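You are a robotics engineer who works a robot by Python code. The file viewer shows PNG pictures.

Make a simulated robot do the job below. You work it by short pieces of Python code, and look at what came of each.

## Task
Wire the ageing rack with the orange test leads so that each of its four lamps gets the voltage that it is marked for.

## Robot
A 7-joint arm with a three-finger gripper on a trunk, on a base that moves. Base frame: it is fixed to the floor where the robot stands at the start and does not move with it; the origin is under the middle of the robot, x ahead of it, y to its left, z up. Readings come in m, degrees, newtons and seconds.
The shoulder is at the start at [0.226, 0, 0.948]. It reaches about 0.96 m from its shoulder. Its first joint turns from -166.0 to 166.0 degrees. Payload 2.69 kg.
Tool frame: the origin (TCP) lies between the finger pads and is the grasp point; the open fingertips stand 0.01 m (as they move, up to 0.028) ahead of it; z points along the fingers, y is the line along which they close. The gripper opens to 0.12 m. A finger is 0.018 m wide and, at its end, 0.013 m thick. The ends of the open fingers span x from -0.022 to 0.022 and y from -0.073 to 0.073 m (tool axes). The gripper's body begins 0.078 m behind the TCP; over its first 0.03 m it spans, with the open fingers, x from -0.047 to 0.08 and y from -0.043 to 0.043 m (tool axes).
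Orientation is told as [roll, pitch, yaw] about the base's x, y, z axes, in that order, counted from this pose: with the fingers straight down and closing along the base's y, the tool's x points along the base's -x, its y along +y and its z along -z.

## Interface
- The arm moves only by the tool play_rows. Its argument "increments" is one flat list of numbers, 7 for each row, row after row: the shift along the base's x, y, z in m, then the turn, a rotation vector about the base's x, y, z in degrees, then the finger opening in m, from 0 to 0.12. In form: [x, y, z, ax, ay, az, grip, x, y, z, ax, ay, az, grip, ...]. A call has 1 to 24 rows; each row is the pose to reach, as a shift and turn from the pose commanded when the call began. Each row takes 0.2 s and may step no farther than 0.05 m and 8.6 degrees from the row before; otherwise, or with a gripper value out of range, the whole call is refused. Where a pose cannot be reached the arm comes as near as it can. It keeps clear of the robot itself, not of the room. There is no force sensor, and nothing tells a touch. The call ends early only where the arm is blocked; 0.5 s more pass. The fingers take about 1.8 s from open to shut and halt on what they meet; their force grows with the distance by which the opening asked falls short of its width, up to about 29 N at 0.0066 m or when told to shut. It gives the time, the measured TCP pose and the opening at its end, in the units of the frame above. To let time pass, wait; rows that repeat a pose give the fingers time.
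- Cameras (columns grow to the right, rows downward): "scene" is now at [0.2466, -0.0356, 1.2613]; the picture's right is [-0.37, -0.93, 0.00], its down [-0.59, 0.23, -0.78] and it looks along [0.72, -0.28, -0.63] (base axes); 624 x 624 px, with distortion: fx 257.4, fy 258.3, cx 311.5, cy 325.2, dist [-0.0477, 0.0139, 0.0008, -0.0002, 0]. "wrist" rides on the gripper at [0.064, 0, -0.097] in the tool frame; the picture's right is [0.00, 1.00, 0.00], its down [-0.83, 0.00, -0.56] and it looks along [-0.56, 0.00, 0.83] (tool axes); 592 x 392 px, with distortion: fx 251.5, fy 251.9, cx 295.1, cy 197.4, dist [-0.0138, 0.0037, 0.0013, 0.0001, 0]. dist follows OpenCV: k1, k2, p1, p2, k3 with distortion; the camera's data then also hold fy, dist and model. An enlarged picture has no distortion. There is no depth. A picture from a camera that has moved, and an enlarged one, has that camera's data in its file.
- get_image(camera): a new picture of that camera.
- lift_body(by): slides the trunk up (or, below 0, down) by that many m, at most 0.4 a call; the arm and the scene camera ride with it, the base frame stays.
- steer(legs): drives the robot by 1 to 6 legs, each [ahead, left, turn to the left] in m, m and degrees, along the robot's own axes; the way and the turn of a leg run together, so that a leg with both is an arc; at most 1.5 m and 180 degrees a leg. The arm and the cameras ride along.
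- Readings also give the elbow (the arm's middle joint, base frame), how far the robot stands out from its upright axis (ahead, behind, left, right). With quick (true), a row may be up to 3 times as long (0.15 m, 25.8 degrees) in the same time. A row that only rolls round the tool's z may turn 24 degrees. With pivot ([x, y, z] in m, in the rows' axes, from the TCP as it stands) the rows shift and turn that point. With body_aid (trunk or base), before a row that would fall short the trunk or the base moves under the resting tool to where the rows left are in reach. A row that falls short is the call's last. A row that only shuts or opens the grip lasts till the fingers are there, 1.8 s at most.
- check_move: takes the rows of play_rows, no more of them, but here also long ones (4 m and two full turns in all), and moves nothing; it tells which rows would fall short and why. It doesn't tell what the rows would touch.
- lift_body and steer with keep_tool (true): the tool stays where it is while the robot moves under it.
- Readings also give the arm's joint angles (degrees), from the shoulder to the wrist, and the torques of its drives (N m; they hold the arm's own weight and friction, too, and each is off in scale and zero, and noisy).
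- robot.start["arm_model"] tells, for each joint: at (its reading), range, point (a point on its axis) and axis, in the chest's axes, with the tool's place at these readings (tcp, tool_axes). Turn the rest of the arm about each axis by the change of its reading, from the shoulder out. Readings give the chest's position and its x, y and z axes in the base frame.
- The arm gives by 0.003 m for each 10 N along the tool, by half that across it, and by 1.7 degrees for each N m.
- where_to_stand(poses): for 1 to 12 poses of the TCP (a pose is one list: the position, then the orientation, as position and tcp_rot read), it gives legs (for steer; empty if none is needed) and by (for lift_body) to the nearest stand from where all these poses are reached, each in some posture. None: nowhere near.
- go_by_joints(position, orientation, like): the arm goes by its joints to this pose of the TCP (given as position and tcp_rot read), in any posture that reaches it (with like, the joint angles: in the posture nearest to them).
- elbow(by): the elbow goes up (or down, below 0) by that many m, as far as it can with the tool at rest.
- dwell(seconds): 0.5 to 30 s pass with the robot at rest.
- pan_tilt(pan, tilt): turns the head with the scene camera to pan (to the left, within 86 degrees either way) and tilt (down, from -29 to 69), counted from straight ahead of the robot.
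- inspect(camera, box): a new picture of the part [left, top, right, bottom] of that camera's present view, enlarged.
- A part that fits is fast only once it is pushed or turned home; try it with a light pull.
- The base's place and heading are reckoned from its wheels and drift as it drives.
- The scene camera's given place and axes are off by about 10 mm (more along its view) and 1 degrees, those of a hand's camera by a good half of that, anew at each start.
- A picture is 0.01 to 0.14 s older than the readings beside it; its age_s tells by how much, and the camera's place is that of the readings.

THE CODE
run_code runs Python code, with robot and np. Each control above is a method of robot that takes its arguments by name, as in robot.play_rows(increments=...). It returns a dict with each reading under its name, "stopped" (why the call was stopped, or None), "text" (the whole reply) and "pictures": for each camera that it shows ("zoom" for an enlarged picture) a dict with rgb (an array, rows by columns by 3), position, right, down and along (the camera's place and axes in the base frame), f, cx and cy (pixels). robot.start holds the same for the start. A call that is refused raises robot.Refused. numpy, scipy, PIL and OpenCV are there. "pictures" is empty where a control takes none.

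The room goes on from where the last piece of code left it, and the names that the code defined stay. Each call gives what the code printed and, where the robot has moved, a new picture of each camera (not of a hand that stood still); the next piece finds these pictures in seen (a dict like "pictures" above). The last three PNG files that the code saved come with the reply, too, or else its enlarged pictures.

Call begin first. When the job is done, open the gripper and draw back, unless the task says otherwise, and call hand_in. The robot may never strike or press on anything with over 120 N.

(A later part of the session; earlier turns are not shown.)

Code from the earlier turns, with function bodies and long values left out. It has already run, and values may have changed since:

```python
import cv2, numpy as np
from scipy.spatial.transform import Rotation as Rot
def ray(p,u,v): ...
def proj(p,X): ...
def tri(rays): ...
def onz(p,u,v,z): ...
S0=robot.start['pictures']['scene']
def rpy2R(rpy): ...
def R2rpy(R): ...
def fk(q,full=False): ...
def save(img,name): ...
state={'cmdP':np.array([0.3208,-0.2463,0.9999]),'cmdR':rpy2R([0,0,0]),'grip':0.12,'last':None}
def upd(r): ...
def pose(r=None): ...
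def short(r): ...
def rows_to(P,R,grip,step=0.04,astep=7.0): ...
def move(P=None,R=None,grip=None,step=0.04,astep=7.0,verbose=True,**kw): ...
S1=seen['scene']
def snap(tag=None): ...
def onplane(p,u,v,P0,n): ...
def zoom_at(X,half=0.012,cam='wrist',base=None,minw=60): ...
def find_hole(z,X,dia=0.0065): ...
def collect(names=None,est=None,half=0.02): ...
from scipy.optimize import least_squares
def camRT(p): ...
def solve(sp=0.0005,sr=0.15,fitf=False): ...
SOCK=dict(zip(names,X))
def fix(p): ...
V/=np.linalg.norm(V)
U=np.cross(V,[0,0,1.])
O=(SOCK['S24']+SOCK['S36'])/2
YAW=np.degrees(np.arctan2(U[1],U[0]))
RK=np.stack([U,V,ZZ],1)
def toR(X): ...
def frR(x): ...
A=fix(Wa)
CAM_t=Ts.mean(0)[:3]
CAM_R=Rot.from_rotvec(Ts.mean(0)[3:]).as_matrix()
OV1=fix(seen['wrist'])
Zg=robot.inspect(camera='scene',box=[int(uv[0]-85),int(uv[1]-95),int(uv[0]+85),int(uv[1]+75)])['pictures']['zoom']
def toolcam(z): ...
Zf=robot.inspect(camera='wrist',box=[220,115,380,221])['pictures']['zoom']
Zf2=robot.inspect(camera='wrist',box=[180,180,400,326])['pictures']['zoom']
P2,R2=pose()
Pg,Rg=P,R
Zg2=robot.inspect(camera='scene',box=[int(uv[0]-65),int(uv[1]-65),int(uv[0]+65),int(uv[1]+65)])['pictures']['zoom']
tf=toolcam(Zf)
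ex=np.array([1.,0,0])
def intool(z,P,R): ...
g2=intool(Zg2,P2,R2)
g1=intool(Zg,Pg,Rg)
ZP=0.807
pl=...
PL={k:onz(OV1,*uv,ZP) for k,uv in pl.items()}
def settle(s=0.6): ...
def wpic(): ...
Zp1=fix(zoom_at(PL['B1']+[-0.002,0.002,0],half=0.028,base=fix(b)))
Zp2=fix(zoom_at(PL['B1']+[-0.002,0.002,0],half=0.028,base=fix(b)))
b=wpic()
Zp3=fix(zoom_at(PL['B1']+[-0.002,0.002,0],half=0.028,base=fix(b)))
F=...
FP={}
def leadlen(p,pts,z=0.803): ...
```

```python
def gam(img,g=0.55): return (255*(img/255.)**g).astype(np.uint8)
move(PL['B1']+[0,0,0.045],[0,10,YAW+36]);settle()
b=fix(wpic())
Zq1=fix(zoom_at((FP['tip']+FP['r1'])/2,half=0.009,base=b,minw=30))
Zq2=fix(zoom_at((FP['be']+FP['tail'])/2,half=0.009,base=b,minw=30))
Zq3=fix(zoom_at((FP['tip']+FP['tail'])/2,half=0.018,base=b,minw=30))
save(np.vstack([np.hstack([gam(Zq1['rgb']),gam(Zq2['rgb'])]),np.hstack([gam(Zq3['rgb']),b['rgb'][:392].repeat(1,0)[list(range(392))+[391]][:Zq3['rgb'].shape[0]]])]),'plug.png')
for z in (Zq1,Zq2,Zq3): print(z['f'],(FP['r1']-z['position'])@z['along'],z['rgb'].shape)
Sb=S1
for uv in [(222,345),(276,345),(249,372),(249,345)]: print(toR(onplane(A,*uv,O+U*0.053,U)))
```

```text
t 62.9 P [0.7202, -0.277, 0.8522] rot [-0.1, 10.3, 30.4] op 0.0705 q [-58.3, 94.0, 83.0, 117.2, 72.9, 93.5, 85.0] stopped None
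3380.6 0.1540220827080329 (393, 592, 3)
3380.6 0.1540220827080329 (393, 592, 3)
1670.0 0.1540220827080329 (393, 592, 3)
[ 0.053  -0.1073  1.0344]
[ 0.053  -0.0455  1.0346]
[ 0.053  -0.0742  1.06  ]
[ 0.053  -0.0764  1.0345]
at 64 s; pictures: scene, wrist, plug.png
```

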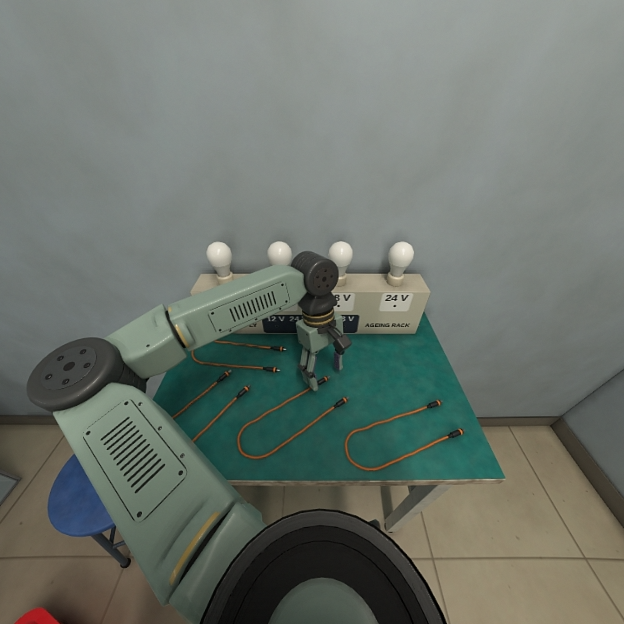

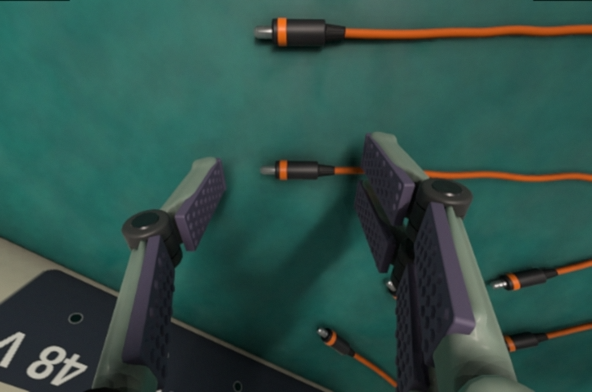

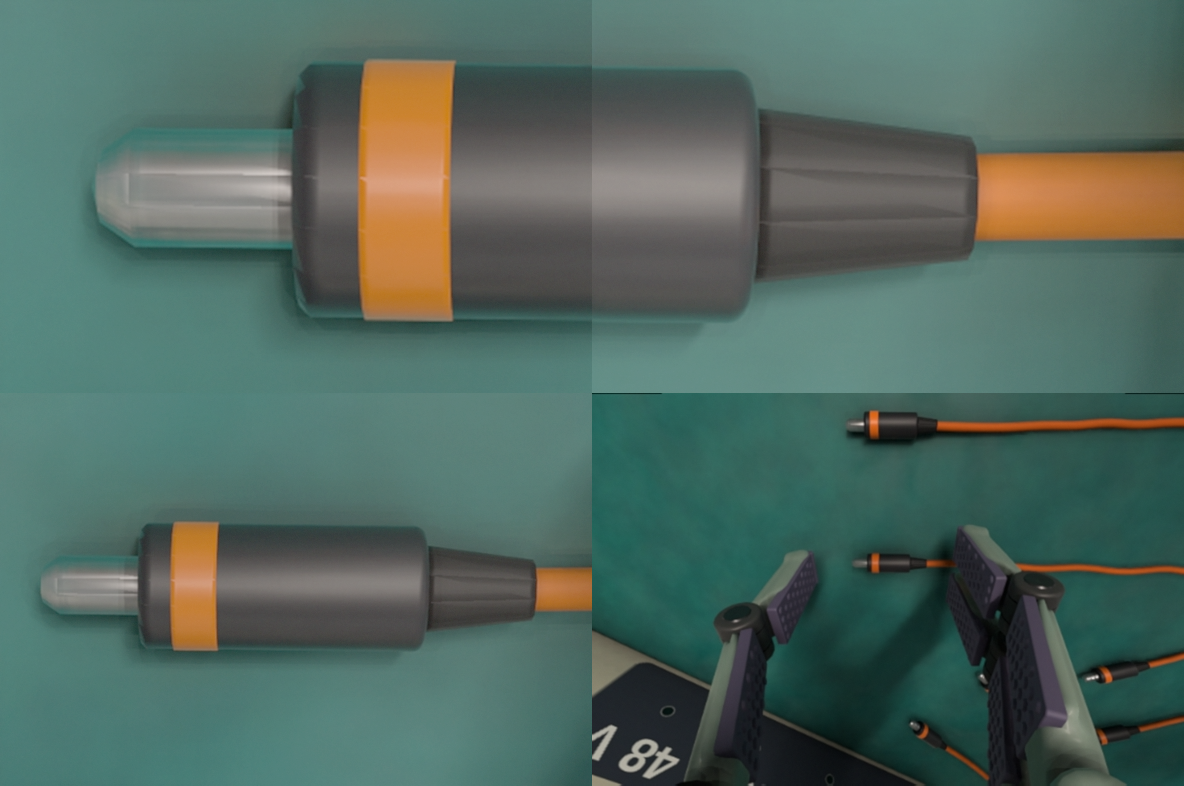

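```python
from scipy.ndimage import map_coordinates, gaussian_filter
PROF=np.array([(0,0.0),(0,1.35),(1.8,2.75),(9.1,2.75),(9.1,4.9),(9.4,5.5),(10.0,5.78),(12.2,5.78),(12.2,6.0),(16.4,6.0),(16.4,5.78),(35.0,5.78),(35.6,5.5),(35.9,4.9),(35.9,3.93),(45.5,2.85),(45.9,2.5),(45.9,2.0),(50,2.0)])*1e-3
def rad_at(s):
    return np.interp(s,PROF[:,0]+np.arange(len(PROF))*1e-9,PROF[:,1],left=-1,right=-1)
def basis(a,c):
    e1=c-(c@a)*a;e1/=np.linalg.norm(e1);return e1,np.cross(a,e1)
def model_pts(T,a,C):
    # T tip, a = unit vector from the tip to the tail, C camera; gives (s,r,phi,ds,dr,dphi tangent flag,kind)
    c=C-T;e1,e2=basis(a,c);cs=c@a;cr=c@e1;out=[]
    segn=[]
    for i in range(len(PROF)-1):
        d=PROF[i+1]-PROF[i];n=np.array([-d[1],d[0]]);segn.append(n/np.linalg.norm(n))
    def facing(i,s,r,ph): return segn[i][0]*(cs-s)+segn[i][1]*(cr*np.cos(ph)-r)
    for i in range(len(PROF)-2):
        (s0,r0),(s1,r1)=PROF[i],PROF[i+1]
        if s1-s0<0.003: continue
        n=segn[i]
        for t in np.linspace(0.12,0.88,int((s1-s0)/0.0008)):
            s=s0+t*(s1-s0);r=r0+t*(r1-r0);cp=(r-n[0]*(cs-s)/n[1])/cr
            if abs(cp)>=1: continue
            for sg in(1,-1): out.append((s,r,sg*np.arccos(cp),0,{2:'pin',8:'ring',10:'body',14:'relief'}[i],i))
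    for i in range(1,len(PROF)-1):
        s,r=PROF[i]
        for ph in np.radians(np.arange(-176,180,8 if r>0.004 else 12)):
            f0,f1=facing(i-1,s,r,ph),facing(i,s,r,ph)
            if i in(7,8,9,10):
                front=cs<s
                if i==(7 if front else 8) and abs(ph)<1.2: out.append((s,r,ph,1,'ringF',i))
                if i==(9 if front else 10) and abs(ph)<1.2: out.append((s,r,ph,1,'ringR',i))
            elif i==17:
                if cs>s and abs(ph)<1.25: out.append((s,r,ph,1,'cable',i))
            elif i==16:
                if cs<=s and abs(ph)<0.6: out.append((s,r,ph,1,'cable',i))
            elif f0*f1<0 and i in(1,2,4,5,6): out.append((s,r,ph,1,'tip' if i<3 else 'shoulder',i))
    res=[]
    ts=np.linspace(0.0006,0.06,150)
    for s,r,ph,arc,kind,i in out:
        rv=np.cos(ph)*e1+np.sin(ph)*e2;Xp=T+s*a+r*rv;d=C-Xp;d/=np.linalg.norm(d)
        Q=Xp+ts[:,None]*d-T;qs=Q@a;qr=np.linalg.norm(Q-qs[:,None]*a,axis=1)
        if np.any(qr<rad_at(qs)-0.00006): continue
        tan=(-np.sin(ph)*e1+np.cos(ph)*e2) if arc else a+rv*(PROF[i+1,1]-PROF[i,1])/(PROF[i+1,0]-PROF[i,0])
        outw={'ringF':-a,'ringR':a,'cable':-a}.get(kind,rv if not arc else rv*0.5-a)
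        res.append((s,r,ph,kind,Xp,tan,outw))
    return res
def pj(z,Xs):
    D=np.atleast_2d(Xs)-z['position'];w=D@z['along']
    return np.stack([z['cx']+z['f']*(D@z['right'])/w,z['cy']+z['f']*(D@z['down'])/w],1)
def prep(z):
    if 'G' not in z:
        im=z['rgb'].astype(float)/255
        z['G']=[gaussian_filter(im[...,k]**0.5,1.0) for k in range(3)]
        sm=gaussian_filter(im,(1,1,0));z['Or']=np.clip((sm[...,0]-sm[...,2])/(sm[...,0]+sm[...,2]+0.08),0,1)
    return z
def measure(z,T,a,wmm,skip=()):
    prep(z);pts=[p for p in model_pts(T,a,z['position']) if p[3] not in skip]
    Xs=np.array([p[4] for p in pts]);uv=pj(z,Xs);tg=pj(z,Xs+1e-4*np.array([p[5] for p in pts]))-uv;ow=pj(z,Xs+1e-4*np.array([p[6] for p in pts]))-uv
    n=np.stack([-tg[:,1],tg[:,0]],1);n/=np.linalg.norm(n,axis=1)[:,None];n*=np.sign((n*ow).sum(1))[:,None]
    sc=z['f']/((T+0.02*a-z['position'])@z['along'])*1e-3;w=max(wmm*sc,2.5);ts=np.arange(-w-1,w+1.01,0.5);out=[]
    H,Wd=z['rgb'].shape[:2]
    for p,q,m in zip(pts,uv,n):
        if not(w+2<q[0]<Wd-w-3 and w+2<q[1]<H-w-3): continue
        L=q+ts[:,None]*m;co=[L[:,1],L[:,0]]
        if p[3] in('ring','ringF','ringR','cable'):
            g=-np.gradient(map_coordinates(z['Or'],co,order=1),ts);thr=0.035
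        else:
            g=np.sqrt(sum(np.gradient(map_coordinates(G,co,order=1),ts)**2 for G in z['G']));thr=0.008
        gw=g*np.exp(-0.5*(ts/w)**2);k=int(np.argmax(gw))
        if k<2 or k>len(ts)-3 or g[k]<thr: continue
        kk=slice(max(k-3,0),k+4);ww=np.clip(g[kk]-0.5*g[k],0,None);t=(ts[kk]*ww).sum()/ww.sum()
        out.append((p[0],p[1],p[2],p[3],q+t*m,m))
    return out
WT={'ring':1,'ringF':1,'ringR':1,'cable':1,'body':0.6,'relief':0.6,'pin':0.6,'tip':0.4,'shoulder':0.4}
def fit_plug(zs,T,a,wins=(2.0,1.2,0.7,0.4,0.25),zfix=None,skip=(),prior=None):
    zs=zs if isinstance(zs,list) else [zs]
    T=np.array(T,float);a=np.array(a,float);a/=np.linalg.norm(a)
    for w in wins:
        M=[measure(z,T,a,w,skip) for z in zs];b1,b2=basis(a,np.array([0.01,0.02,1.]))
        Mid=T+0.02*a
        def unp(x):
            an=a+x[3]*b1/20+x[4]*b2/20;an=an/np.linalg.norm(an);return Mid+x[:3]*1e-3-0.02*an,an
        def res(x):
            Tn,an=unp(x);o=[]
            for z,m in zip(zs,M):
                e1,e2=basis(an,z['position']-Tn)
                A_=np.array([k[:3] for k in m]);Xs=Tn+A_[:,:1]*an+A_[:,1:2]*(np.cos(A_[:,2:])*e1+np.sin(A_[:,2:])*e2)
                sc=z['f']/((Mid-z['position'])@z['along'])*1e-3
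                o.append(((pj(z,Xs)-np.array([k[4] for k in m]))*np.array([k[5] for k in m])).sum(1)/sc*np.array([WT[k[3]] for k in m]))
            pr=[x*(0.02 if w<1 else 0.1)]
            if zfix is not None: pr.append(np.array([(Tn[2]+0.02*an[2]-zfix)*1e3,an[2]*20]).repeat(30))
            if prior is not None: pr.append(prior(Tn,an))
            return np.concatenate(o+pr)
        s_=least_squares(res,np.zeros(5),loss='cauchy',f_scale=max(0.05,w*0.2))
        T,a=unp(s_.x)
    n=sum(len(m) for m in M);rr=s_.fun[:n]
    return T,a,{'n':n,'med':float(np.median(np.abs(rr))),'inl':int((np.abs(rr)<0.08).sum()),'M':M}
def overlay(z,T,a,extra=None):
    im=np.ascontiguousarray(gam(z['rgb']))
    pts=model_pts(T,a,z['position'])
    for q in pj(z,np.array([p[4] for p in pts])): cv2.circle(im,(int(round(q[0]*4)),int(round(q[1]*4))),4,(0,255,255),-1,cv2.LINE_AA,2)
    if extra is not None:
        for q in pj(z,extra): cv2.circle(im,(int(round(q[0]*4)),int(round(q[1]*4))),4,(255,0,255),-1,cv2.LINE_AA,2)
    return im
a0=FP['tail']-FP['tip'];a0/=np.linalg.norm(a0);ims=[]
for z in (Zp1,Zp2,Zp3,Zq3):
    T,a,inf=fit_plug(z,FP['tip'],a0);print(T,a,(T+0.02*a),{k:inf[k] for k in('n','med','inl')});ims.append(overlay(z,T,a))
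save(np.vstack([np.hstack(ims[:2]),np.hstack(ims[2:])]),'fit.png')
```

```text
[ 0.7329 -0.2941  0.8026] [-0.4863  0.8729 -0.0391] [ 0.7232 -0.2767  0.8018] {'n': 171, 'med': 0.02217117902795573, 'inl': 138}
[ 0.7315 -0.2938  0.8039] [-0.4938  0.868  -0.0524] [ 0.7217 -0.2764  0.8028] {'n': 174, 'med': 0.029121261181733894, 'inl': 142}
[ 0.7319 -0.2941  0.8049] [-0.5346  0.8446  0.0271] [ 0.7212 -0.2772  0.8055] {'n': 166, 'med': 0.03568081604261559, 'inl': 114}
[ 0.7328 -0.2948  0.8024] [-0.4978  0.8671 -0.0161] [ 0.7229 -0.2775  0.802 ] {'n': 172, 'med': 0.029282676015288868, 'inl': 142}
at 64 s; pictures: fit.png
```

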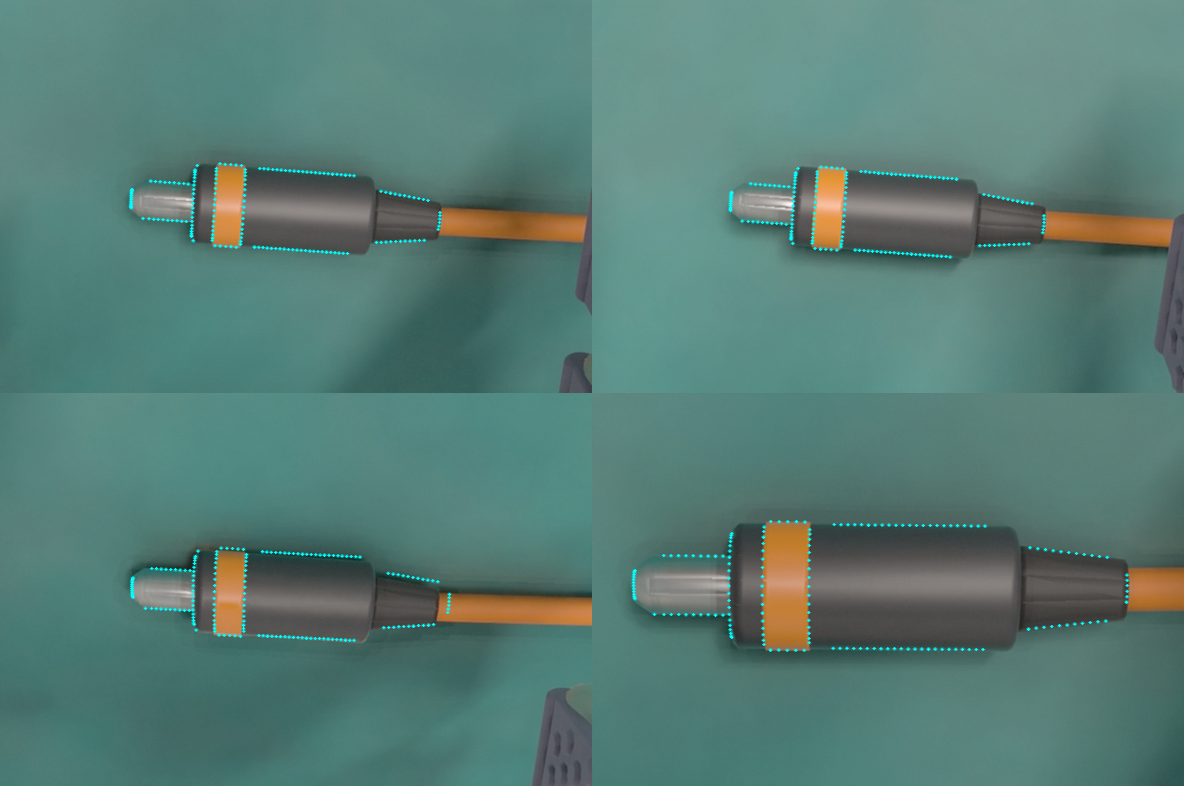

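```python
def localize(base=None,verbose=True,skip=()):
    base=fix(base or wpic());Rm,t=camRT(base);ob=[]
    for n,Xs in SOCK.items():
        if n in skip or (Xs-t)@base['along']<0.03: continue
        uv=proj(base,Xs)
        if not(12<uv[0]<580 and 12<uv[1]<380): continue
        z=fix(zoom_at(Xs,half=0.012,base=base,minw=50));b=find_hole(z,Xs)
        if b is None: continue
        if b[0]/z['f']*((Xs-t)@base['along'])>0.005: continue
        ob.append((n,(b[1]-z['cx'])/z['f'],(b[2]-z['cy'])/z['f']))
    Pk=np.array(state['last']['position'])
    def res(x):
        E=Rot.from_rotvec(x[3:]).as_matrix();Rn=E@Rm;tn=Pk+E@(t-Pk)+x[:3];o=[]
        for n,a_,b_ in ob:
            c=Rn.T@(SOCK[n]-tn);o+=[(c[0]/c[2]-a_)/0.0002,(c[1]/c[2]-b_)/0.0002]
        return np.r_[o,x[:3]/0.0007,x[3:]/np.radians(0.1)]
    s_=least_squares(res,np.zeros(6),x_scale=1e-3,loss='soft_l1',f_scale=2)
    x=s_.x;E=Rot.from_rotvec(x[3:]).as_matrix()
    if verbose: print('loc',[o[0] for o in ob],'d',(RK.T@x[:3]*1000).round(2),np.degrees(x[3:]).round(2),'res',np.abs(s_.fun[:-6]).max().round(1) if ob else None)
    Rn=E@Rm;tn=Pk+E@(t-Pk)+x[:3]
    Rt=Rn@CAM_R.T;Pt=tn-Rt@CAM_t
    return {'R':Rn,'t':tn,'base':base,'n':len(ob),'Pt':Pt,'Rt':Rt}
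def setcam(z,L):
    q=dict(z);q['position']=L['t'];q['right'],q['down'],q['along']=L['R'].T;q['fixed']=True;return q
move(frR([-0.12,0.05,0.89]),[0,0,YAW],grip=0.12)
D1=PL['D1'];Dv=[];ims=[]
for p,rpy in [([-0.075,0.085,0.865],[0,0,YAW]),([-0.10,0.085,0.86],[0,-30,YAW]),([-0.09,0.05,0.88],[25,-10,YAW+20]),([-0.09,0.07,0.88],[-25,-10,YAW-15])]:
    move(frR(p),rpy);settle();L=localize()
    z=setcam(zoom_at(D1+V*0.002,half=0.021,base=L['base'],minw=30),L);Dv.append(z);ims.append(gam(z['rgb']))
save(np.vstack([np.hstack(ims[:2]),np.hstack(ims[2:])]),'fit.png')
```

```text
t 65.2 P [0.7742, -0.1984, 0.8894] rot [0.0, 0.3, -5.4] op 0.1199 q [-63.3, 95.3, 78.0, 112.0, 80.2, 99.2, 130.9] stopped None
t 66.0 P [0.8228, -0.1679, 0.8624] rot [-0.2, 0.5, -5.2] op 0.1199 q [-61.5, 93.5, 81.7, 102.4, 84.4, 97.7, 139.4] stopped None
loc ['S12', 'S24'] d [ 0.06  0.1  -0.26] [-0.06  0.01  0.06] res 0.3
t 67.9 P [0.7976, -0.1675, 0.8595] rot [0.1, -29.9, -5.6] op 0.1199 q [-79.5, 87.7, 81.6, 131.2, 109.4, 78.8, 128.7] stopped None
loc ['S12', 'S24', 'L12'] d [ 0.17 -0.69  1.25] [-0.01 -0.04  0.01] res 0.4
t 70.2 P [0.8031, -0.2017, 0.8816] rot [25.4, -9.8, 14.9] op 0.1199 q [-47.9, 108.0, 92.8, 107.6, 88.2, 105.1, 101.4] stopped None
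loc ['S12', 'S24', 'L36', 'L12'] d [ 0.63  0.44 -0.36] [-0.04 -0.01  0.04] res 1.4
t 73.1 P [0.807, -0.1835, 0.8809] rot [-25.1, -10.0, -20.5] op 0.1199 q [-70.3, 83.8, 74.6, 102.7, 71.3, 90.0, 164.0] stopped None
loc ['S12', 'S24', 'S36', 'S48', 'L12', 'L48'] d [-0.18 -1.02 -0.39] [-0.09  0.03 -0.02] res 1.0
at 74 s; pictures: scene, wrist, fit.png
```

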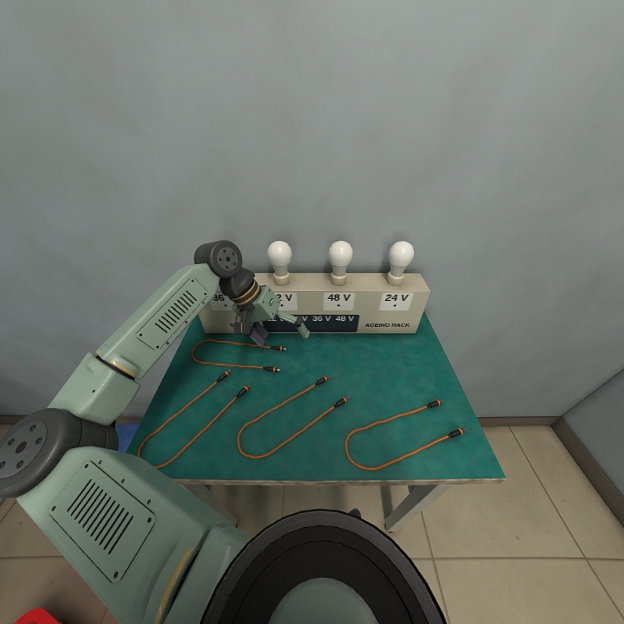

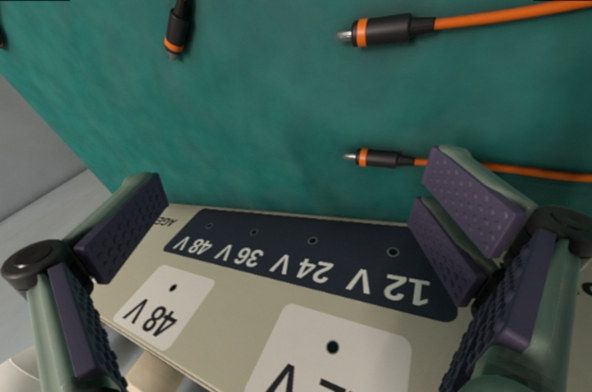

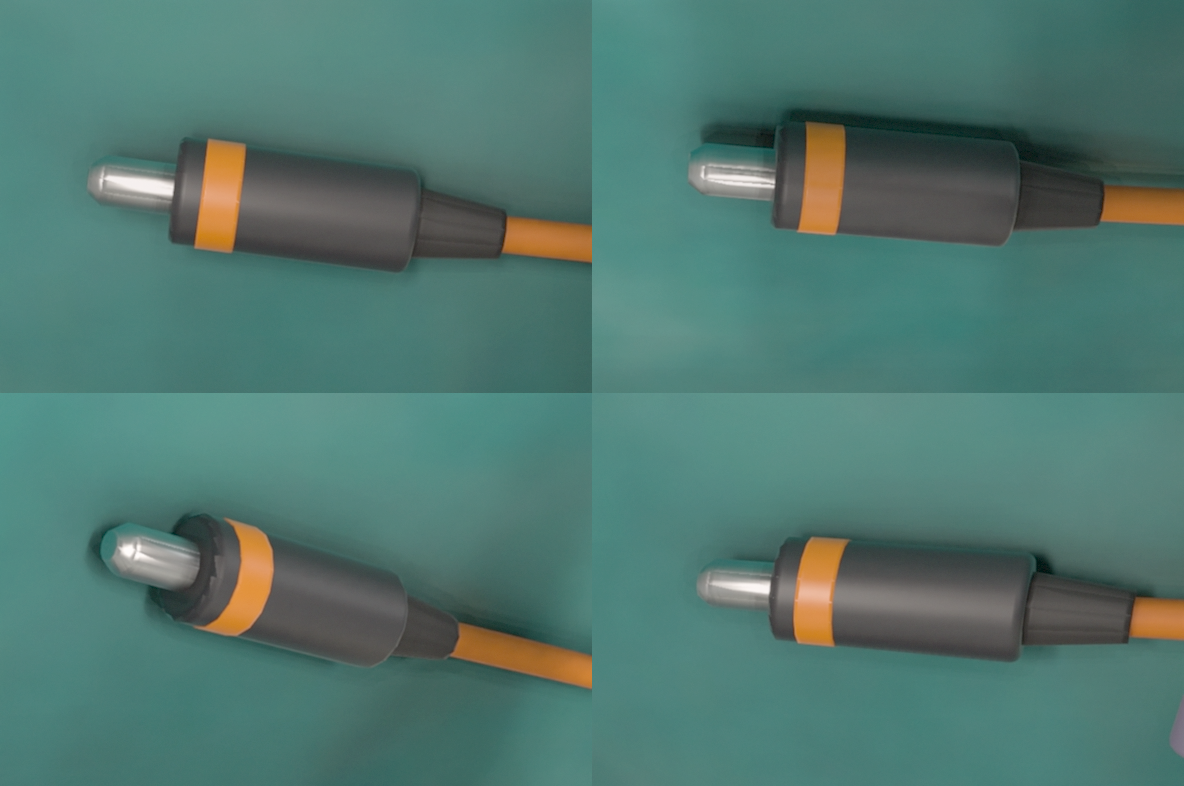

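```python
T0,e=tri([ray(z,*uv) for z,uv in zip(Dv,[(88,182),(688-592,172),(110,545-393),(699-592,581-393)])]);print(T0,e)
T1,e=tri([ray(z,*uv) for z,uv in zip(Dv,[(505,234),(1102-592,202),(445,637-393),(1131-592,618-393)])]);print(T1,e,np.linalg.norm(T1-T0))
def report(zs,T,a,w=0.5):
    for z in zs:
        m=measure(z,T,a,w);e1,e2=basis(a,z['position']-T);sc=z['f']/((T+0.02*a-z['position'])@z['along'])*1e-3;d={}
        for s,r,ph,kind,q,n in m:
            v=(q-pj(z,T+s*a+r*(np.cos(ph)*e1+np.sin(ph)*e2))[0])@n/sc
            d.setdefault(kind+(('+' if ph>0 else '-') if kind in('pin','ring','body','relief') else ''),[]).append(v)
        print({k:round(float(np.median(v)),2) for k,v in sorted(d.items())})
T,a,inf=fit_plug(Dv,T0,T1-T0,wins=(0.8,0.5,0.4,0.4));print(T,a,T+0.02*a,{k:inf[k] for k in('n','med','inl')})
report(Dv,T,a);TD1,aD1=T,a
for z in Dv:
    T,a,inf=fit_plug(z,TD1,aD1,wins=(0.8,0.5,0.4,0.3));print((T-TD1)*1000,a,np.linalg.norm(T+0.02*a-z['position'])/np.linalg.norm(TD1+0.02*aD1-z['position']))
ims=[overlay(z,TD1,aD1) for z in Dv]
save(np.vstack([np.hstack(ims[:2]),np.hstack(ims[2:])]),'fit.png')
```

```text
[ 0.8292 -0.1894  0.8063] [0.00026429610973080443, 0.00013569717573671755, 0.00015124923407845562, 0.00023623373973570192]
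[ 0.8401 -0.1454  0.8059] [0.0002624505044768838, 0.00022831754058073625, 0.00010041585342723855, 0.00038558331801016155] 0.04534637430243204
[ 0.8294 -0.1896  0.8057] [ 0.2364  0.9716 -0.0057] [ 0.8341 -0.1702  0.8056] {'n': 648, 'med': 0.06791100623747756, 'inl': 362}
{'body+': -0.14, 'body-': -0.26, 'pin+': -0.18, 'pin-': 0.06, 'relief+': -0.04, 'relief-': -0.23, 'ring+': -0.16, 'ring-': -0.1, 'ringF': 0.03, 'ringR': 0.07, 'shoulder': -0.28, 'tip': -0.22}
{'body+': -0.03, 'body-': -0.14, 'cable': 0.42, 'pin+': 0.05, 'pin-': -0.03, 'relief+': -0.07, 'relief-': -0.22, 'ring+': -0.09, 'ring-': -0.1, 'ringF': 0.1, 'ringR': -0.02, 'shoulder': -0.17, 'tip': -0.18}
{'body+': 0.14, 'body-': -0.38, 'cable': 0.29, 'pin+': 0.01, 'pin-': -0.0, 'relief+': 0.07, 'relief-': -0.26, 'ring+': -0.04, 'ring-': -0.12, 'ringF': 0.03, 'ringR': 0.06, 'shoulder': -0.08, 'tip': -0.12}
{'body+': -0.05, 'body-': 0.33, 'cable': 0.37, 'pin+': -0.07, 'pin-': 0.03, 'relief+': -0.07, 'relief-': 0.11, 'ring+': -0.16, 'ring-': -0.13, 'ringF': 0.09, 'ringR': -0.0, 'shoulder': -0.14, 'tip': -0.06}
[ 1.8652 -0.2742 -4.0238] [ 0.2413  0.9704 -0.0025] 1.0265302078299556
[ 2.2986 -0.394  -1.737 ] [ 0.2491  0.9684 -0.0129] 1.0187223531241871
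[ 0.8432  0.8149 -1.3653] [ 0.246   0.9693 -0.0063] 1.0095774525187224
[-0.2634  0.4102  0.3971] [0.2167 0.976  0.0223] 0.992882604610616
at 74 s; pictures: fit.png
```

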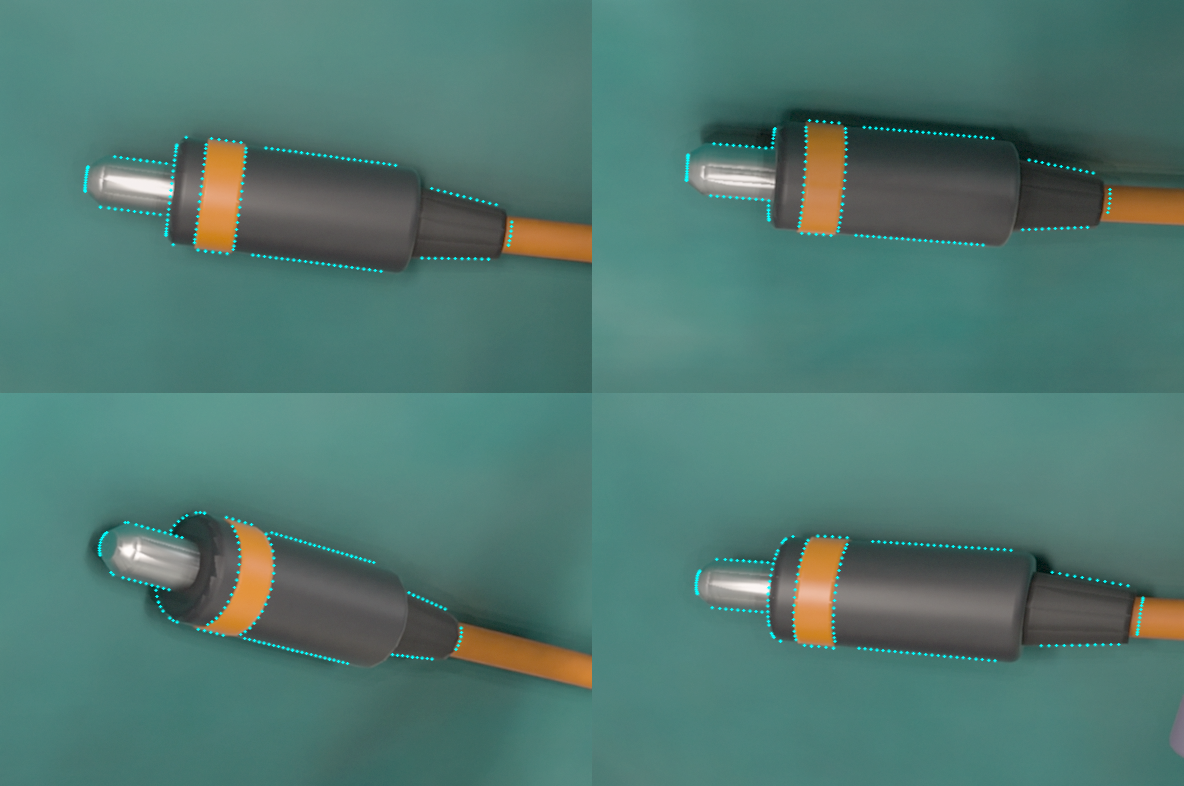

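```python
PROF=np.array([(0,0),(0,1.35),(1.7,2.73),(9.05,2.73),(9.05,4.8),(9.35,5.4),(9.95,5.66),(12.0,5.66),(12.0,5.88),(16.25,5.88),(16.25,5.66),(34.6,5.66),(35.2,5.4),(35.5,4.8),(35.5,3.85),(44.9,2.78),(45.3,2.45),(45.3,2.0),(50,2.0)])*1e-3
TD1,aD1,inf=fit_plug(Dv,TD1,aD1,wins=(0.6,0.4,0.4));print(TD1,aD1,inf['med'],inf['inl'])
for z in Dv+[Zp1,Zp2,Zp3,Zq3]:
    T0,a0_=(TD1,aD1) if any(z is y for y in Dv) else (FP['tip'],a0)
    T,a,inf=fit_plug(z,T0,a0_,wins=(1.2,0.8,0.5,0.4,0.3));print((T+0.02*a),a)
move(frR([-0.16,0.03,0.95]),[0,0,YAW]);r=move([0.62,-0.42,1.02],[0,0,YAW],grip=0.05);r=settle()
def fkW(q,r=None):
    r=r or state['last'];C=np.array(r['chest axes']);Cp=np.array(r['chest position'])
    h=np.radians(r['robot x, y, heading'][2]);C=Rot.from_euler('z',h).as_matrix()
    P,R,pts,axs=fk(q,True);return Cp+C@P,C@R,Cp+pts@C.T
q0=np.array(r['joint angles']);q1=q0.copy();q1[4]-=180;q1[5]*=-1;q1[6]-=180
print(q0,q1,r['position'])
for t in np.linspace(0,1,7):
    P,R,pts=fkW(q0+(q1-q0)*t);print(P,R2rpy(R).round(0),pts[5])
```

```text
[ 0.8293 -0.1894  0.8059] [ 0.2421  0.9702 -0.0082] 0.03824236600385536 504
[ 0.8348 -0.1701  0.8044] [ 0.2452  0.9694 -0.0109]
[ 0.834  -0.17    0.8057] [ 0.2322  0.9727 -0.0008]
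[ 0.8337 -0.1706  0.8067] [ 0.2485  0.9686 -0.0111]
[ 0.835  -0.1707  0.8043] [ 0.2491  0.9684 -0.0137]
[ 0.7223 -0.277   0.8041] [-0.4905  0.871  -0.0278]
[ 0.7212 -0.2764  0.805 ] [-0.4976  0.8668 -0.0315]
[ 0.7199 -0.2777  0.8073] [-0.5342  0.8446  0.0364]
[ 0.7221 -0.2775  0.804 ] [-0.4981  0.867  -0.0139]
t 75.1 P [0.7305, -0.2154, 0.95] rot [0.3, -0.2, -5.3] op 0.1199 q [-66.4, 104.8, 72.7, 117.1, 69.1, 98.1, 126.5] stopped None
t 77.1 P [0.6194, -0.4207, 1.0204] rot [0.3, 0.2, -5.2] op 0.0499 q [-37.9, 114.3, 64.4, 118.8, 56.0, 98.7, 91.7] stopped None
[-38.  114.3  64.4 118.9  56.   98.7  91.7] [ -38.   114.3   64.4  118.9 -124.   -98.7  -88.3] [0.6194, -0.4205, 1.0205]
[ 0.6196 -0.4194  1.0209] [ 0.  0. -5.] [ 0.6203 -0.4208  1.2563]
[ 0.5051 -0.5366  1.0867] [-15.  42.  24.] [ 0.6203 -0.4208  1.2562]
[ 0.4972 -0.6185  1.2222] [ 73.  60. 133.] [ 0.6203 -0.4208  1.2562]
[ 0.6062 -0.6532  1.2906] [ 98.   2. 177.] [ 0.6202 -0.4208  1.2562]
[ 0.7183 -0.6319  1.2215] [  74.  -57. -142.] [ 0.6202 -0.4208  1.2562]
[ 0.7194 -0.5495  1.086 ] [-12. -42. -35.] [ 0.6201 -0.4208  1.2562]
[ 0.6195 -0.4194  1.0208] [ 0.  0. -5.] [ 0.6201 -0.4207  1.2562]
at 78 s; pictures: scene, wrist
```

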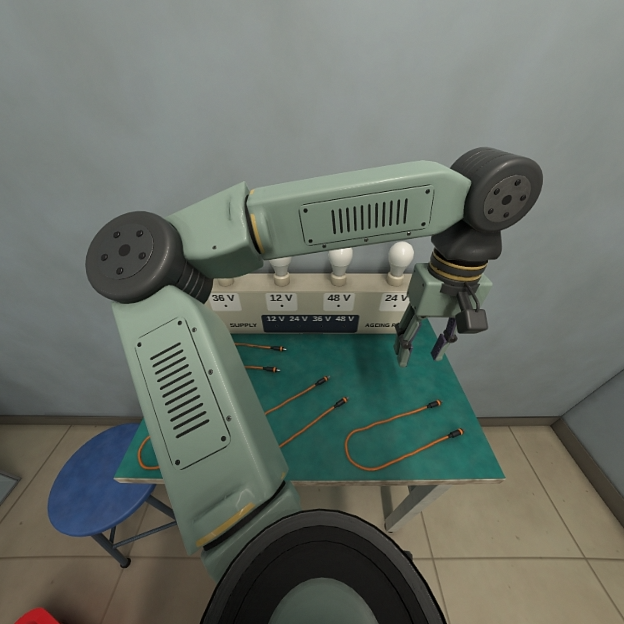

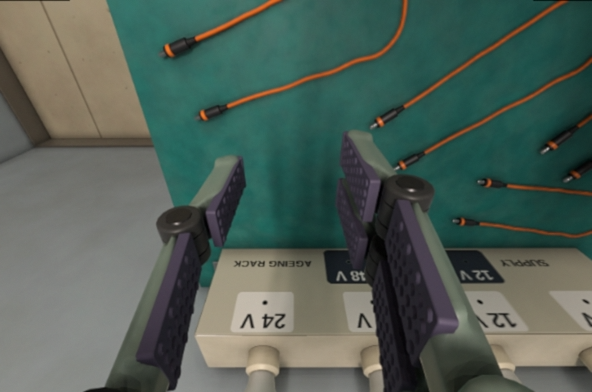

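```python
for t in (1/3,2/3,1):
    q=q0+(q1-q0)*t;P,R,pts=fkW(q)
    try:
        r=upd(robot.go_by_joints(position=[float(x) for x in P],orientation=[float(x) for x in R2rpy(R)],like=[float(x) for x in q]));short(r)
        state['cmdP'],state['cmdR']=P,R
    except robot.Refused as e:
        print('refused',e);break
print(state['last']['text'])
```

```text
t 79.8 P [0.4975, -0.6172, 1.2215] rot [72.7, 60.4, 133.1] op 0.0499 q [-37.9, 114.1, 64.2, 118.8, -3.2, 32.9, 30.8] stopped None
t 81.7 P [0.7184, -0.6316, 1.2203] rot [74.0, -57.4, -141.5] op 0.0499 q [-41.3, 120.8, 66.9, 118.7, -63.1, -26.6, -34.2] stopped None
t 83.9 P [0.6198, -0.4192, 1.0189] rot [-0.1, 0.3, -5.3] op 0.0499 q [-37.4, 112.3, 63.6, 119.2, -123.0, -100.1, -89.2] stopped None
t: 83.9
position: [0.6198, -0.4192, 1.0189]
tcp_rot: [-0.1, 0.3, -5.3]
opening: 0.0499
joint angles: [-37.4, 112.3, 63.6, 119.2, -123.0, -100.1, -89.2]
joint torques: [0.48, 13.28, -8.43, -4.76, -0.15, -0.09, -0.06]
elbow: [0.6177, -0.067, 1.1767]
trunk travel left (down, up): [-0.599, 0.014]
robot x, y, heading: [0.1019, -0.2017, -4.4]
stands out: [0.597, 0.306, 0.306, 0.306]
chest position: [0.2273, -0.2113, 1.0222]
chest axes: [[0.997, -0.0773, -0.0001], [0.0773, 0.997, 0.0], [0.0001, 0.0, 1.0]]
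head pan, tilt: [0.0, 42.1]
at 84 s; pictures: scene, wrist
```

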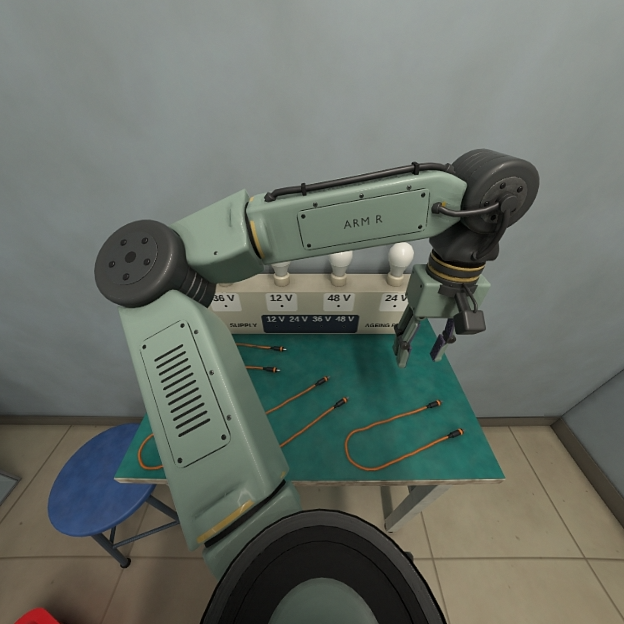

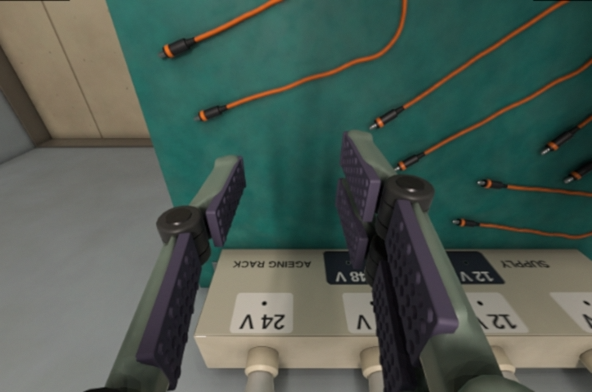

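```python
ZA_=0.8058
def toolR(a,tilt=0,roll=0):
    x=np.array([a[0],a[1],0.]);x/=np.linalg.norm(x);z=np.array([0,0,-1.]);y=np.cross(z,x)
    R=np.stack([x,y,z],1)
    R=Rot.from_rotvec(-y*np.radians(tilt)).as_matrix()@R
    return Rot.from_rotvec(x*np.radians(roll)).as_matrix()@R
def goto(P,R=None,grip=None,tol=0.0009,n=2,step=0.04,verbose=False):
    P=np.array(P,float);R=state.get('tgtR',state['cmdR']) if R is None else R
    move(P+state.get('off',0),R,grip,step=step,verbose=verbose);settle(0.5)
    for i in range(n):
        Pm,Rm=pose();e=P-Pm
        if np.linalg.norm(e)<tol: break
        move(state['cmdP']+e*0.7,verbose=verbose);settle(0.5)
    state['tgtR']=R
    Pm,Rm=pose();print('at',toR(Pm),'err',(RK.T@(Pm-P)*1000).round(1),'rot err',(RK.T@Rot.from_matrix(Rm@R.T).as_rotvec(degrees=True)).round(1),'op',state['last']['opening'],'q',state['last']['joint angles'])
def look_plug(T,a,half=0.024,L=None,**kw):
    if L is None:
        base=fix(wpic());z=fix(zoom_at(T+0.022*a,half=half,base=base,minw=30))
    else: z=setcam(zoom_at(T+0.022*a,half=half,base=L['base'],minw=30),L)
    Tn,an,inf=fit_plug(z,T,a,**kw)
    Rt=camRT(z)[0]@CAM_R.T;Pt=z['position']-Rt@CAM_t
    tT,ta=Rt.T@(Tn-Pt),Rt.T@an
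    print('plug tip(rack)',toR(Tn),'axis',RK.T@an,'| tool tip mm',(tT*1000).round(1),'yaw,pitch in tool',np.degrees([np.arctan2(ta[1],ta[0]),np.arcsin(-ta[2])]).round(1),'n',inf['n'],inf['inl'],round(inf['med'],3))
    return Tn,an,z,tT,ta
Rg=toolR(aD1);print(R2rpy(Rg), R2rpy(toolR(-U,10)))
Pg=TD1+Rg[:,0]*0.033;Pg[2]=0.8+0.0275+0.0012
move(frR([-0.12,0.08,0.97]),Rg,grip=0.034)
goto(Pg+[0,0,0.025],Rg)
T,a,z,tT,ta=look_plug(TD1,aD1,zfix=ZA_);save(overlay(z,T,a),'fit.png')
```

```text
[   0.        0.     -104.0135] [  0.     -10.      -5.2702]
t 87.4 P [0.7769, -0.1683, 0.9703] rot [-0.1, -0.1, -104.2] op 0.0334 q [-66.3, 104.3, 73.0, 106.2, -108.9, -101.8, 55.8] stopped None
at [-0.0603  0.0966  0.8532] err [-0.3 -0.8 -0.5] rot err [ 0.2 -0.   0. ] op 0.0334 q [-61.5, 96.7, 85.5, 99.8, -97.3, -93.3, 60.8]
plug tip(rack) [-0.0657  0.0649  0.8058] axis [0.1483 0.9889 0.    ] | tool tip mm [-31.5   0.1  46.8] yaw,pitch in tool [-0.2 -0.1] n 170 118 0.037
at 91 s; pictures: scene, wrist, fit.png
```

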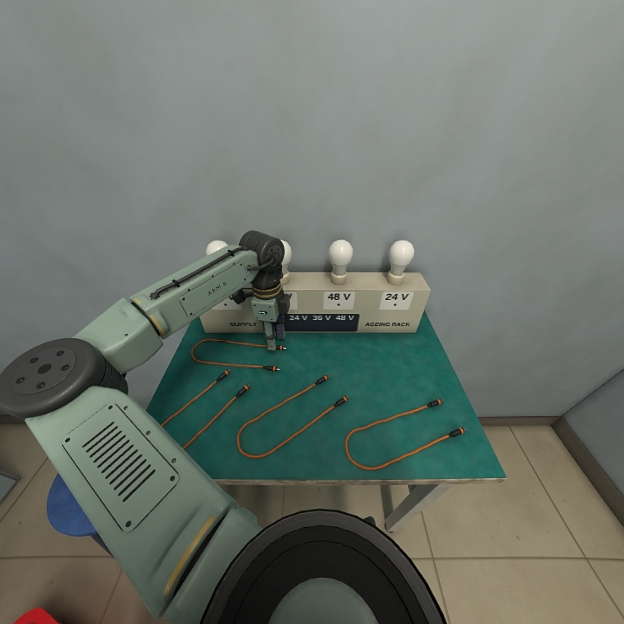

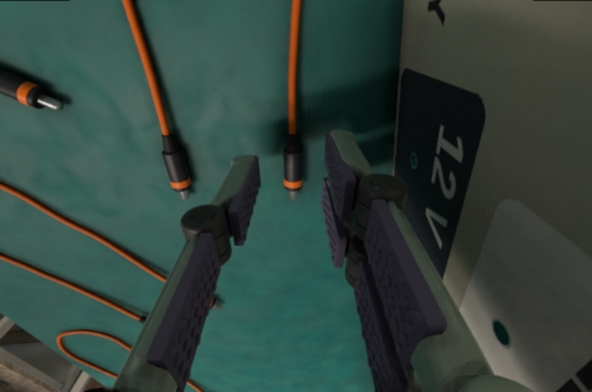

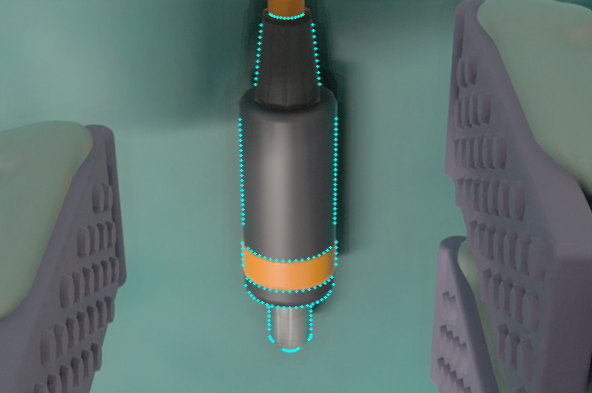

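```python
Pg=TD1+Rg[:,0]*0.0328;Pg[2]=0.8+0.0275+0.0012
goto(Pg,Rg,step=0.01)
T,a,z,tT,ta=look_plug(TD1,aD1,zfix=ZA_);im1=overlay(z,T,a)
T,a,z,tT,ta=look_plug(T,a)
tq0=state['last']['joint torques']
r=move(grip=0.0);r=settle();print(r['opening'],tq0,r['joint torques'])
T,a,z,tT,ta=look_plug(T,a);save(np.hstack([im1,overlay(z,T,a),gam(z['rgb'])]),'fit.png')
```

```text
at [-0.0595  0.0973  0.8285] err [ 0.4  0.2 -0.2] rot err [ 0.2 -0.   0. ] op 0.0334 q [-61.4, 94.6, 87.2, 100.2, -95.0, -91.9, 60.6]
plug tip(rack) [-0.064   0.066   0.8058] axis [0.1484 0.9889 0.    ] | tool tip mm [-31.6  -1.   22.8] yaw,pitch in tool [-0.2 -0.1] n 168 121 0.031
plug tip(rack) [-0.0639  0.0661  0.8056] axis [0.1484 0.9887 0.0194] | tool tip mm [-31.5  -1.   23. ] yaw,pitch in tool [-0.2  1. ] n 168 112 0.025
t 93.6 P [0.8377, -0.1575, 0.8285] rot [0.0, 0.2, -104.0] op 0.0113 q [-61.4, 94.6, 87.2, 100.2, -95.0, -91.9, 60.6] stopped None
0.0113 [0.51, 18.62, -10.76, -0.93, 0.01, -0.04, -0.04] [0.0, 18.21, -10.65, -0.92, 0.0, 0.05, -0.04]
plug tip(rack) [-0.0641  0.0649  0.8049] axis [ 0.1635  0.9862 -0.0247] | tool tip mm [-32.7  -0.9  23.6] yaw,pitch in tool [ 0.7 -1.5] n 161 133 0.032
at 94 s; pictures: scene, wrist, fit.png
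```

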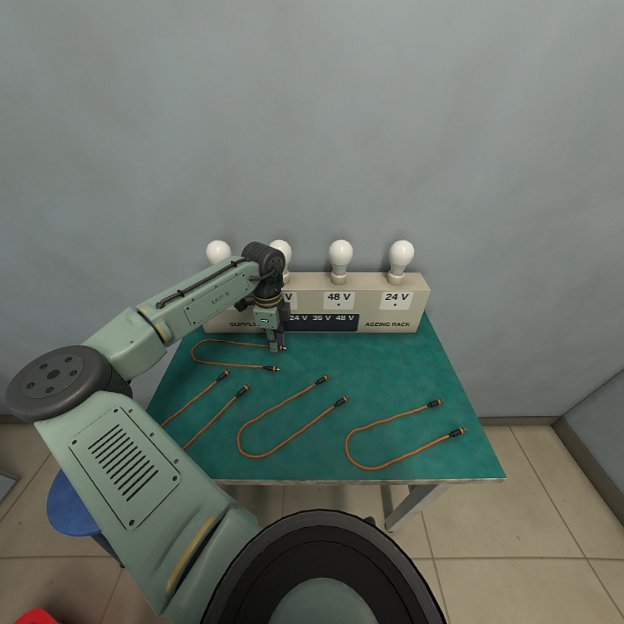

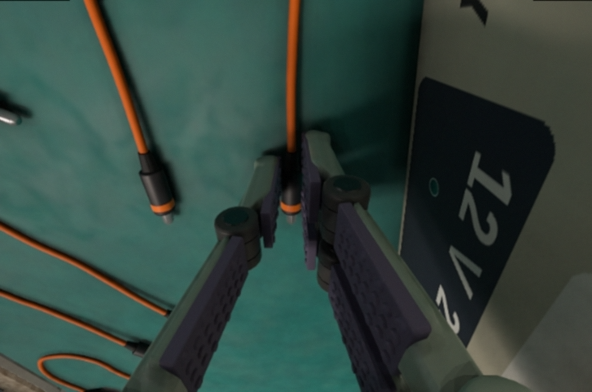

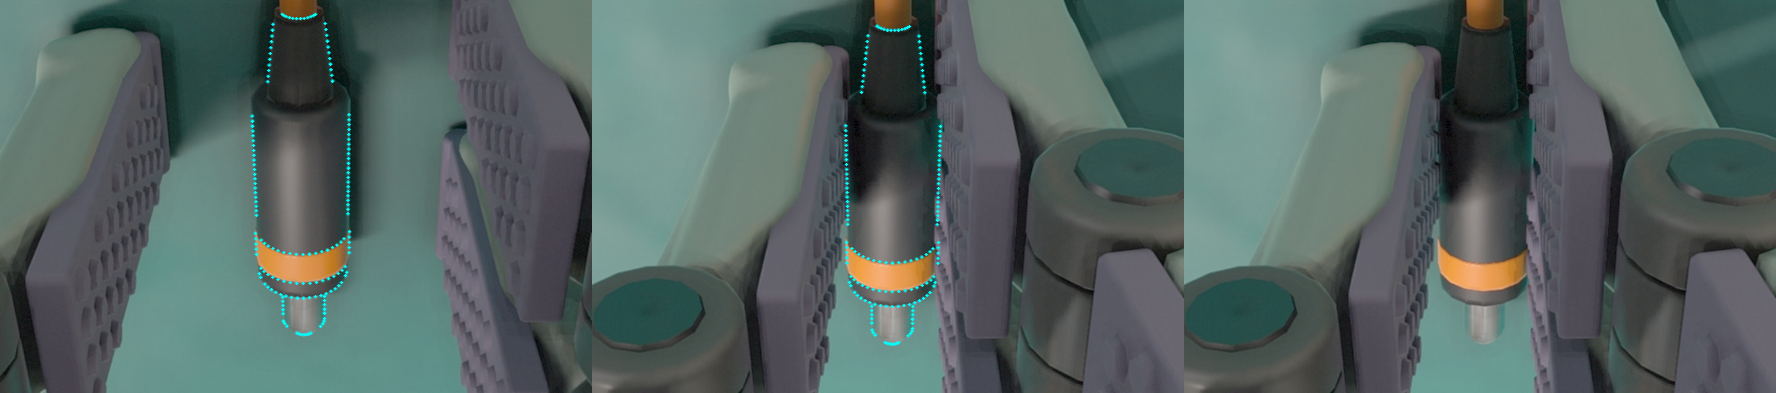

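```python
H={'T':np.array([-0.0323,-0.0009,0.0230]),'a':np.array([1,0.012,0.])}
H['a']/=np.linalg.norm(H['a'])
def align(a,b):
    v=np.cross(a,b);s=np.linalg.norm(v)
    return np.eye(3) if s<1e-9 else Rot.from_rotvec(v/s*np.arctan2(s,a@b)).as_matrix()
def pose_for(Xtip,tilt,roll):
    R=toolR(-U,tilt,roll);R=align(R@H['a'],-U)@R
    return np.array(Xtip)-R@H['T'],R
def look_held(L=None,half=0.027,**kw):
    if L is None: P,R=pose();b=fix(wpic());Rt=camRT(b)[0]@CAM_R.T;Pt=b['position']-Rt@CAM_t
    else: Pt,Rt=L['Pt'],L['Rt']
    return look_plug(Pt+Rt@H['T'],Rt@H['a'],half=half,L=L,**kw)
move(state['cmdP']+[0,0,0.05],step=0.015);settle()
T,a,z,tT,ta=look_held();im1=overlay(z,T,a)
for roll in (20,-20):
    P,R=pose_for(SOCK['L12']-U*0.03,0,roll);print(roll,RK.T@R[:,2])
P,R=pose_for(SOCK['L12']-U*0.035,0,0)
move(P,R,step=0.015,astep=5);settle()
L=localize();T,a,z,tT,ta=look_held(L);save(np.hstack([im1,overlay(z,T,a)]),'fit.png')
```

```text
t 95.4 P [0.8379, -0.1592, 0.8795] rot [0.0, 0.2, -104.0] op 0.0113 q [-61.0, 96.6, 83.1, 98.9, -97.5, -95.7, 61.0] stopped None
plug tip(rack) [-0.0648  0.0624  0.8524] axis [ 0.1657  0.9857 -0.0312] | tool tip mm [-33.2  -1.   24.1] yaw,pitch in tool [ 0.8 -1.9] n 166 137 0.037
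20 [ 0.     -0.342  -0.9397]
-20 [-0.      0.342  -0.9397]
t 100.5 P [0.8275, -0.1797, 0.928] rot [-0.1, -0.1, -4.4] op 0.0113 q [-60.7, 106.5, 83.7, 99.2, -107.3, -93.2, -39.9] stopped None
loc ['S36', 'S48', 'L36', 'L12', 'L48'] d [-1.02 -0.16  0.89] [0.03 0.02 0.02] res 0.7
plug tip(rack) [-0.0344  0.0744  0.9037] axis [-0.9992  0.0146 -0.0374] | tool tip mm [-33.3  -1.3  24.2] yaw,pitch in tool [ 1.5 -2. ] n 169 119 0.042
at 101 s; pictures: scene, wrist, fit.png
```

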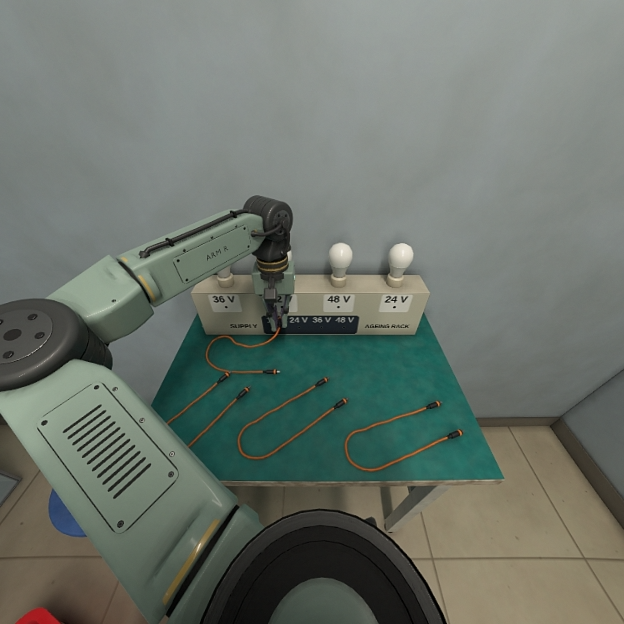

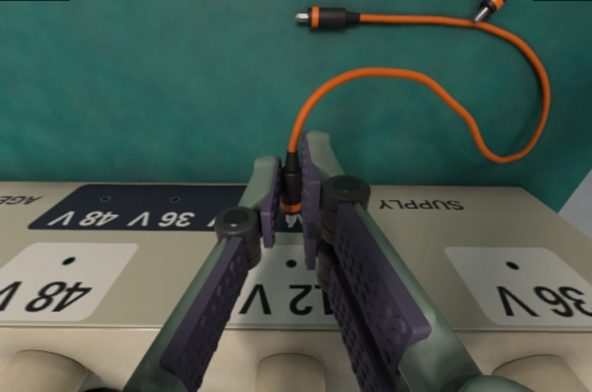

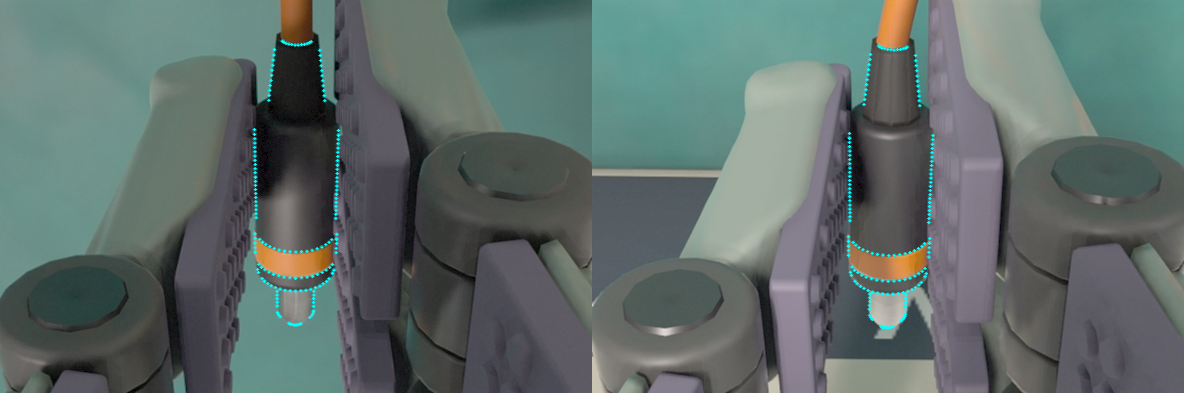

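```python
for sk in [(),('body',),('body','ring'),('body','relief'),('body','pin','tip','shoulder')]:
    T,a,z,tT,ta=look_held(L,half=0.02,skip=sk,wins=(1.2,0.7,0.4,0.25,0.2))
report([z],T,a,0.3)
save(cv2.resize(np.hstack([overlay(z,T,a)[:,180:420],gam(z['rgb'])[:,180:420]]),None,fx=2.5,fy=2.5,interpolation=cv2.INTER_CUBIC),'fit.png')
```

```text
plug tip(rack) [-0.0349  0.0744  0.9043] axis [-0.9993  0.0155 -0.0351] | tool tip mm [-32.8  -1.3  23.6] yaw,pitch in tool [ 1.6 -1.9] n 153 125 0.03
plug tip(rack) [-0.0348  0.0744  0.9042] axis [-0.9992  0.0161 -0.0357] | tool tip mm [-32.8  -1.4  23.7] yaw,pitch in tool [ 1.6 -1.9] n 109 95 0.027
plug tip(rack) [-0.0348  0.0744  0.9042] axis [-0.9992  0.0148 -0.0365] | tool tip mm [-32.9  -1.3  23.7] yaw,pitch in tool [ 1.5 -2. ] n 100 92 0.019
plug tip(rack) [-0.036   0.0745  0.9055] axis [-0.9996  0.0054 -0.026 ] | tool tip mm [-31.7  -1.2  22.4] yaw,pitch in tool [ 1.  -1.4] n 89 85 0.02
plug tip(rack) [-0.0356  0.0743  0.9027] axis [-0.997   0.0186  0.0753] | tool tip mm [-32.   -1.4  25.2] yaw,pitch in tool [1.7 4.5] n 65 51 0.021
{'body+': -0.01, 'body-': -0.12, 'pin+': 0.29, 'pin-': -0.09, 'relief+': -0.02, 'relief-': -0.02, 'ring+': -0.11, 'ring-': 0.02, 'ringF': -0.02, 'ringR': -0.02, 'shoulder': 0.16, 'tip': 0.06}
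at 101 s; pictures: fit.png
```

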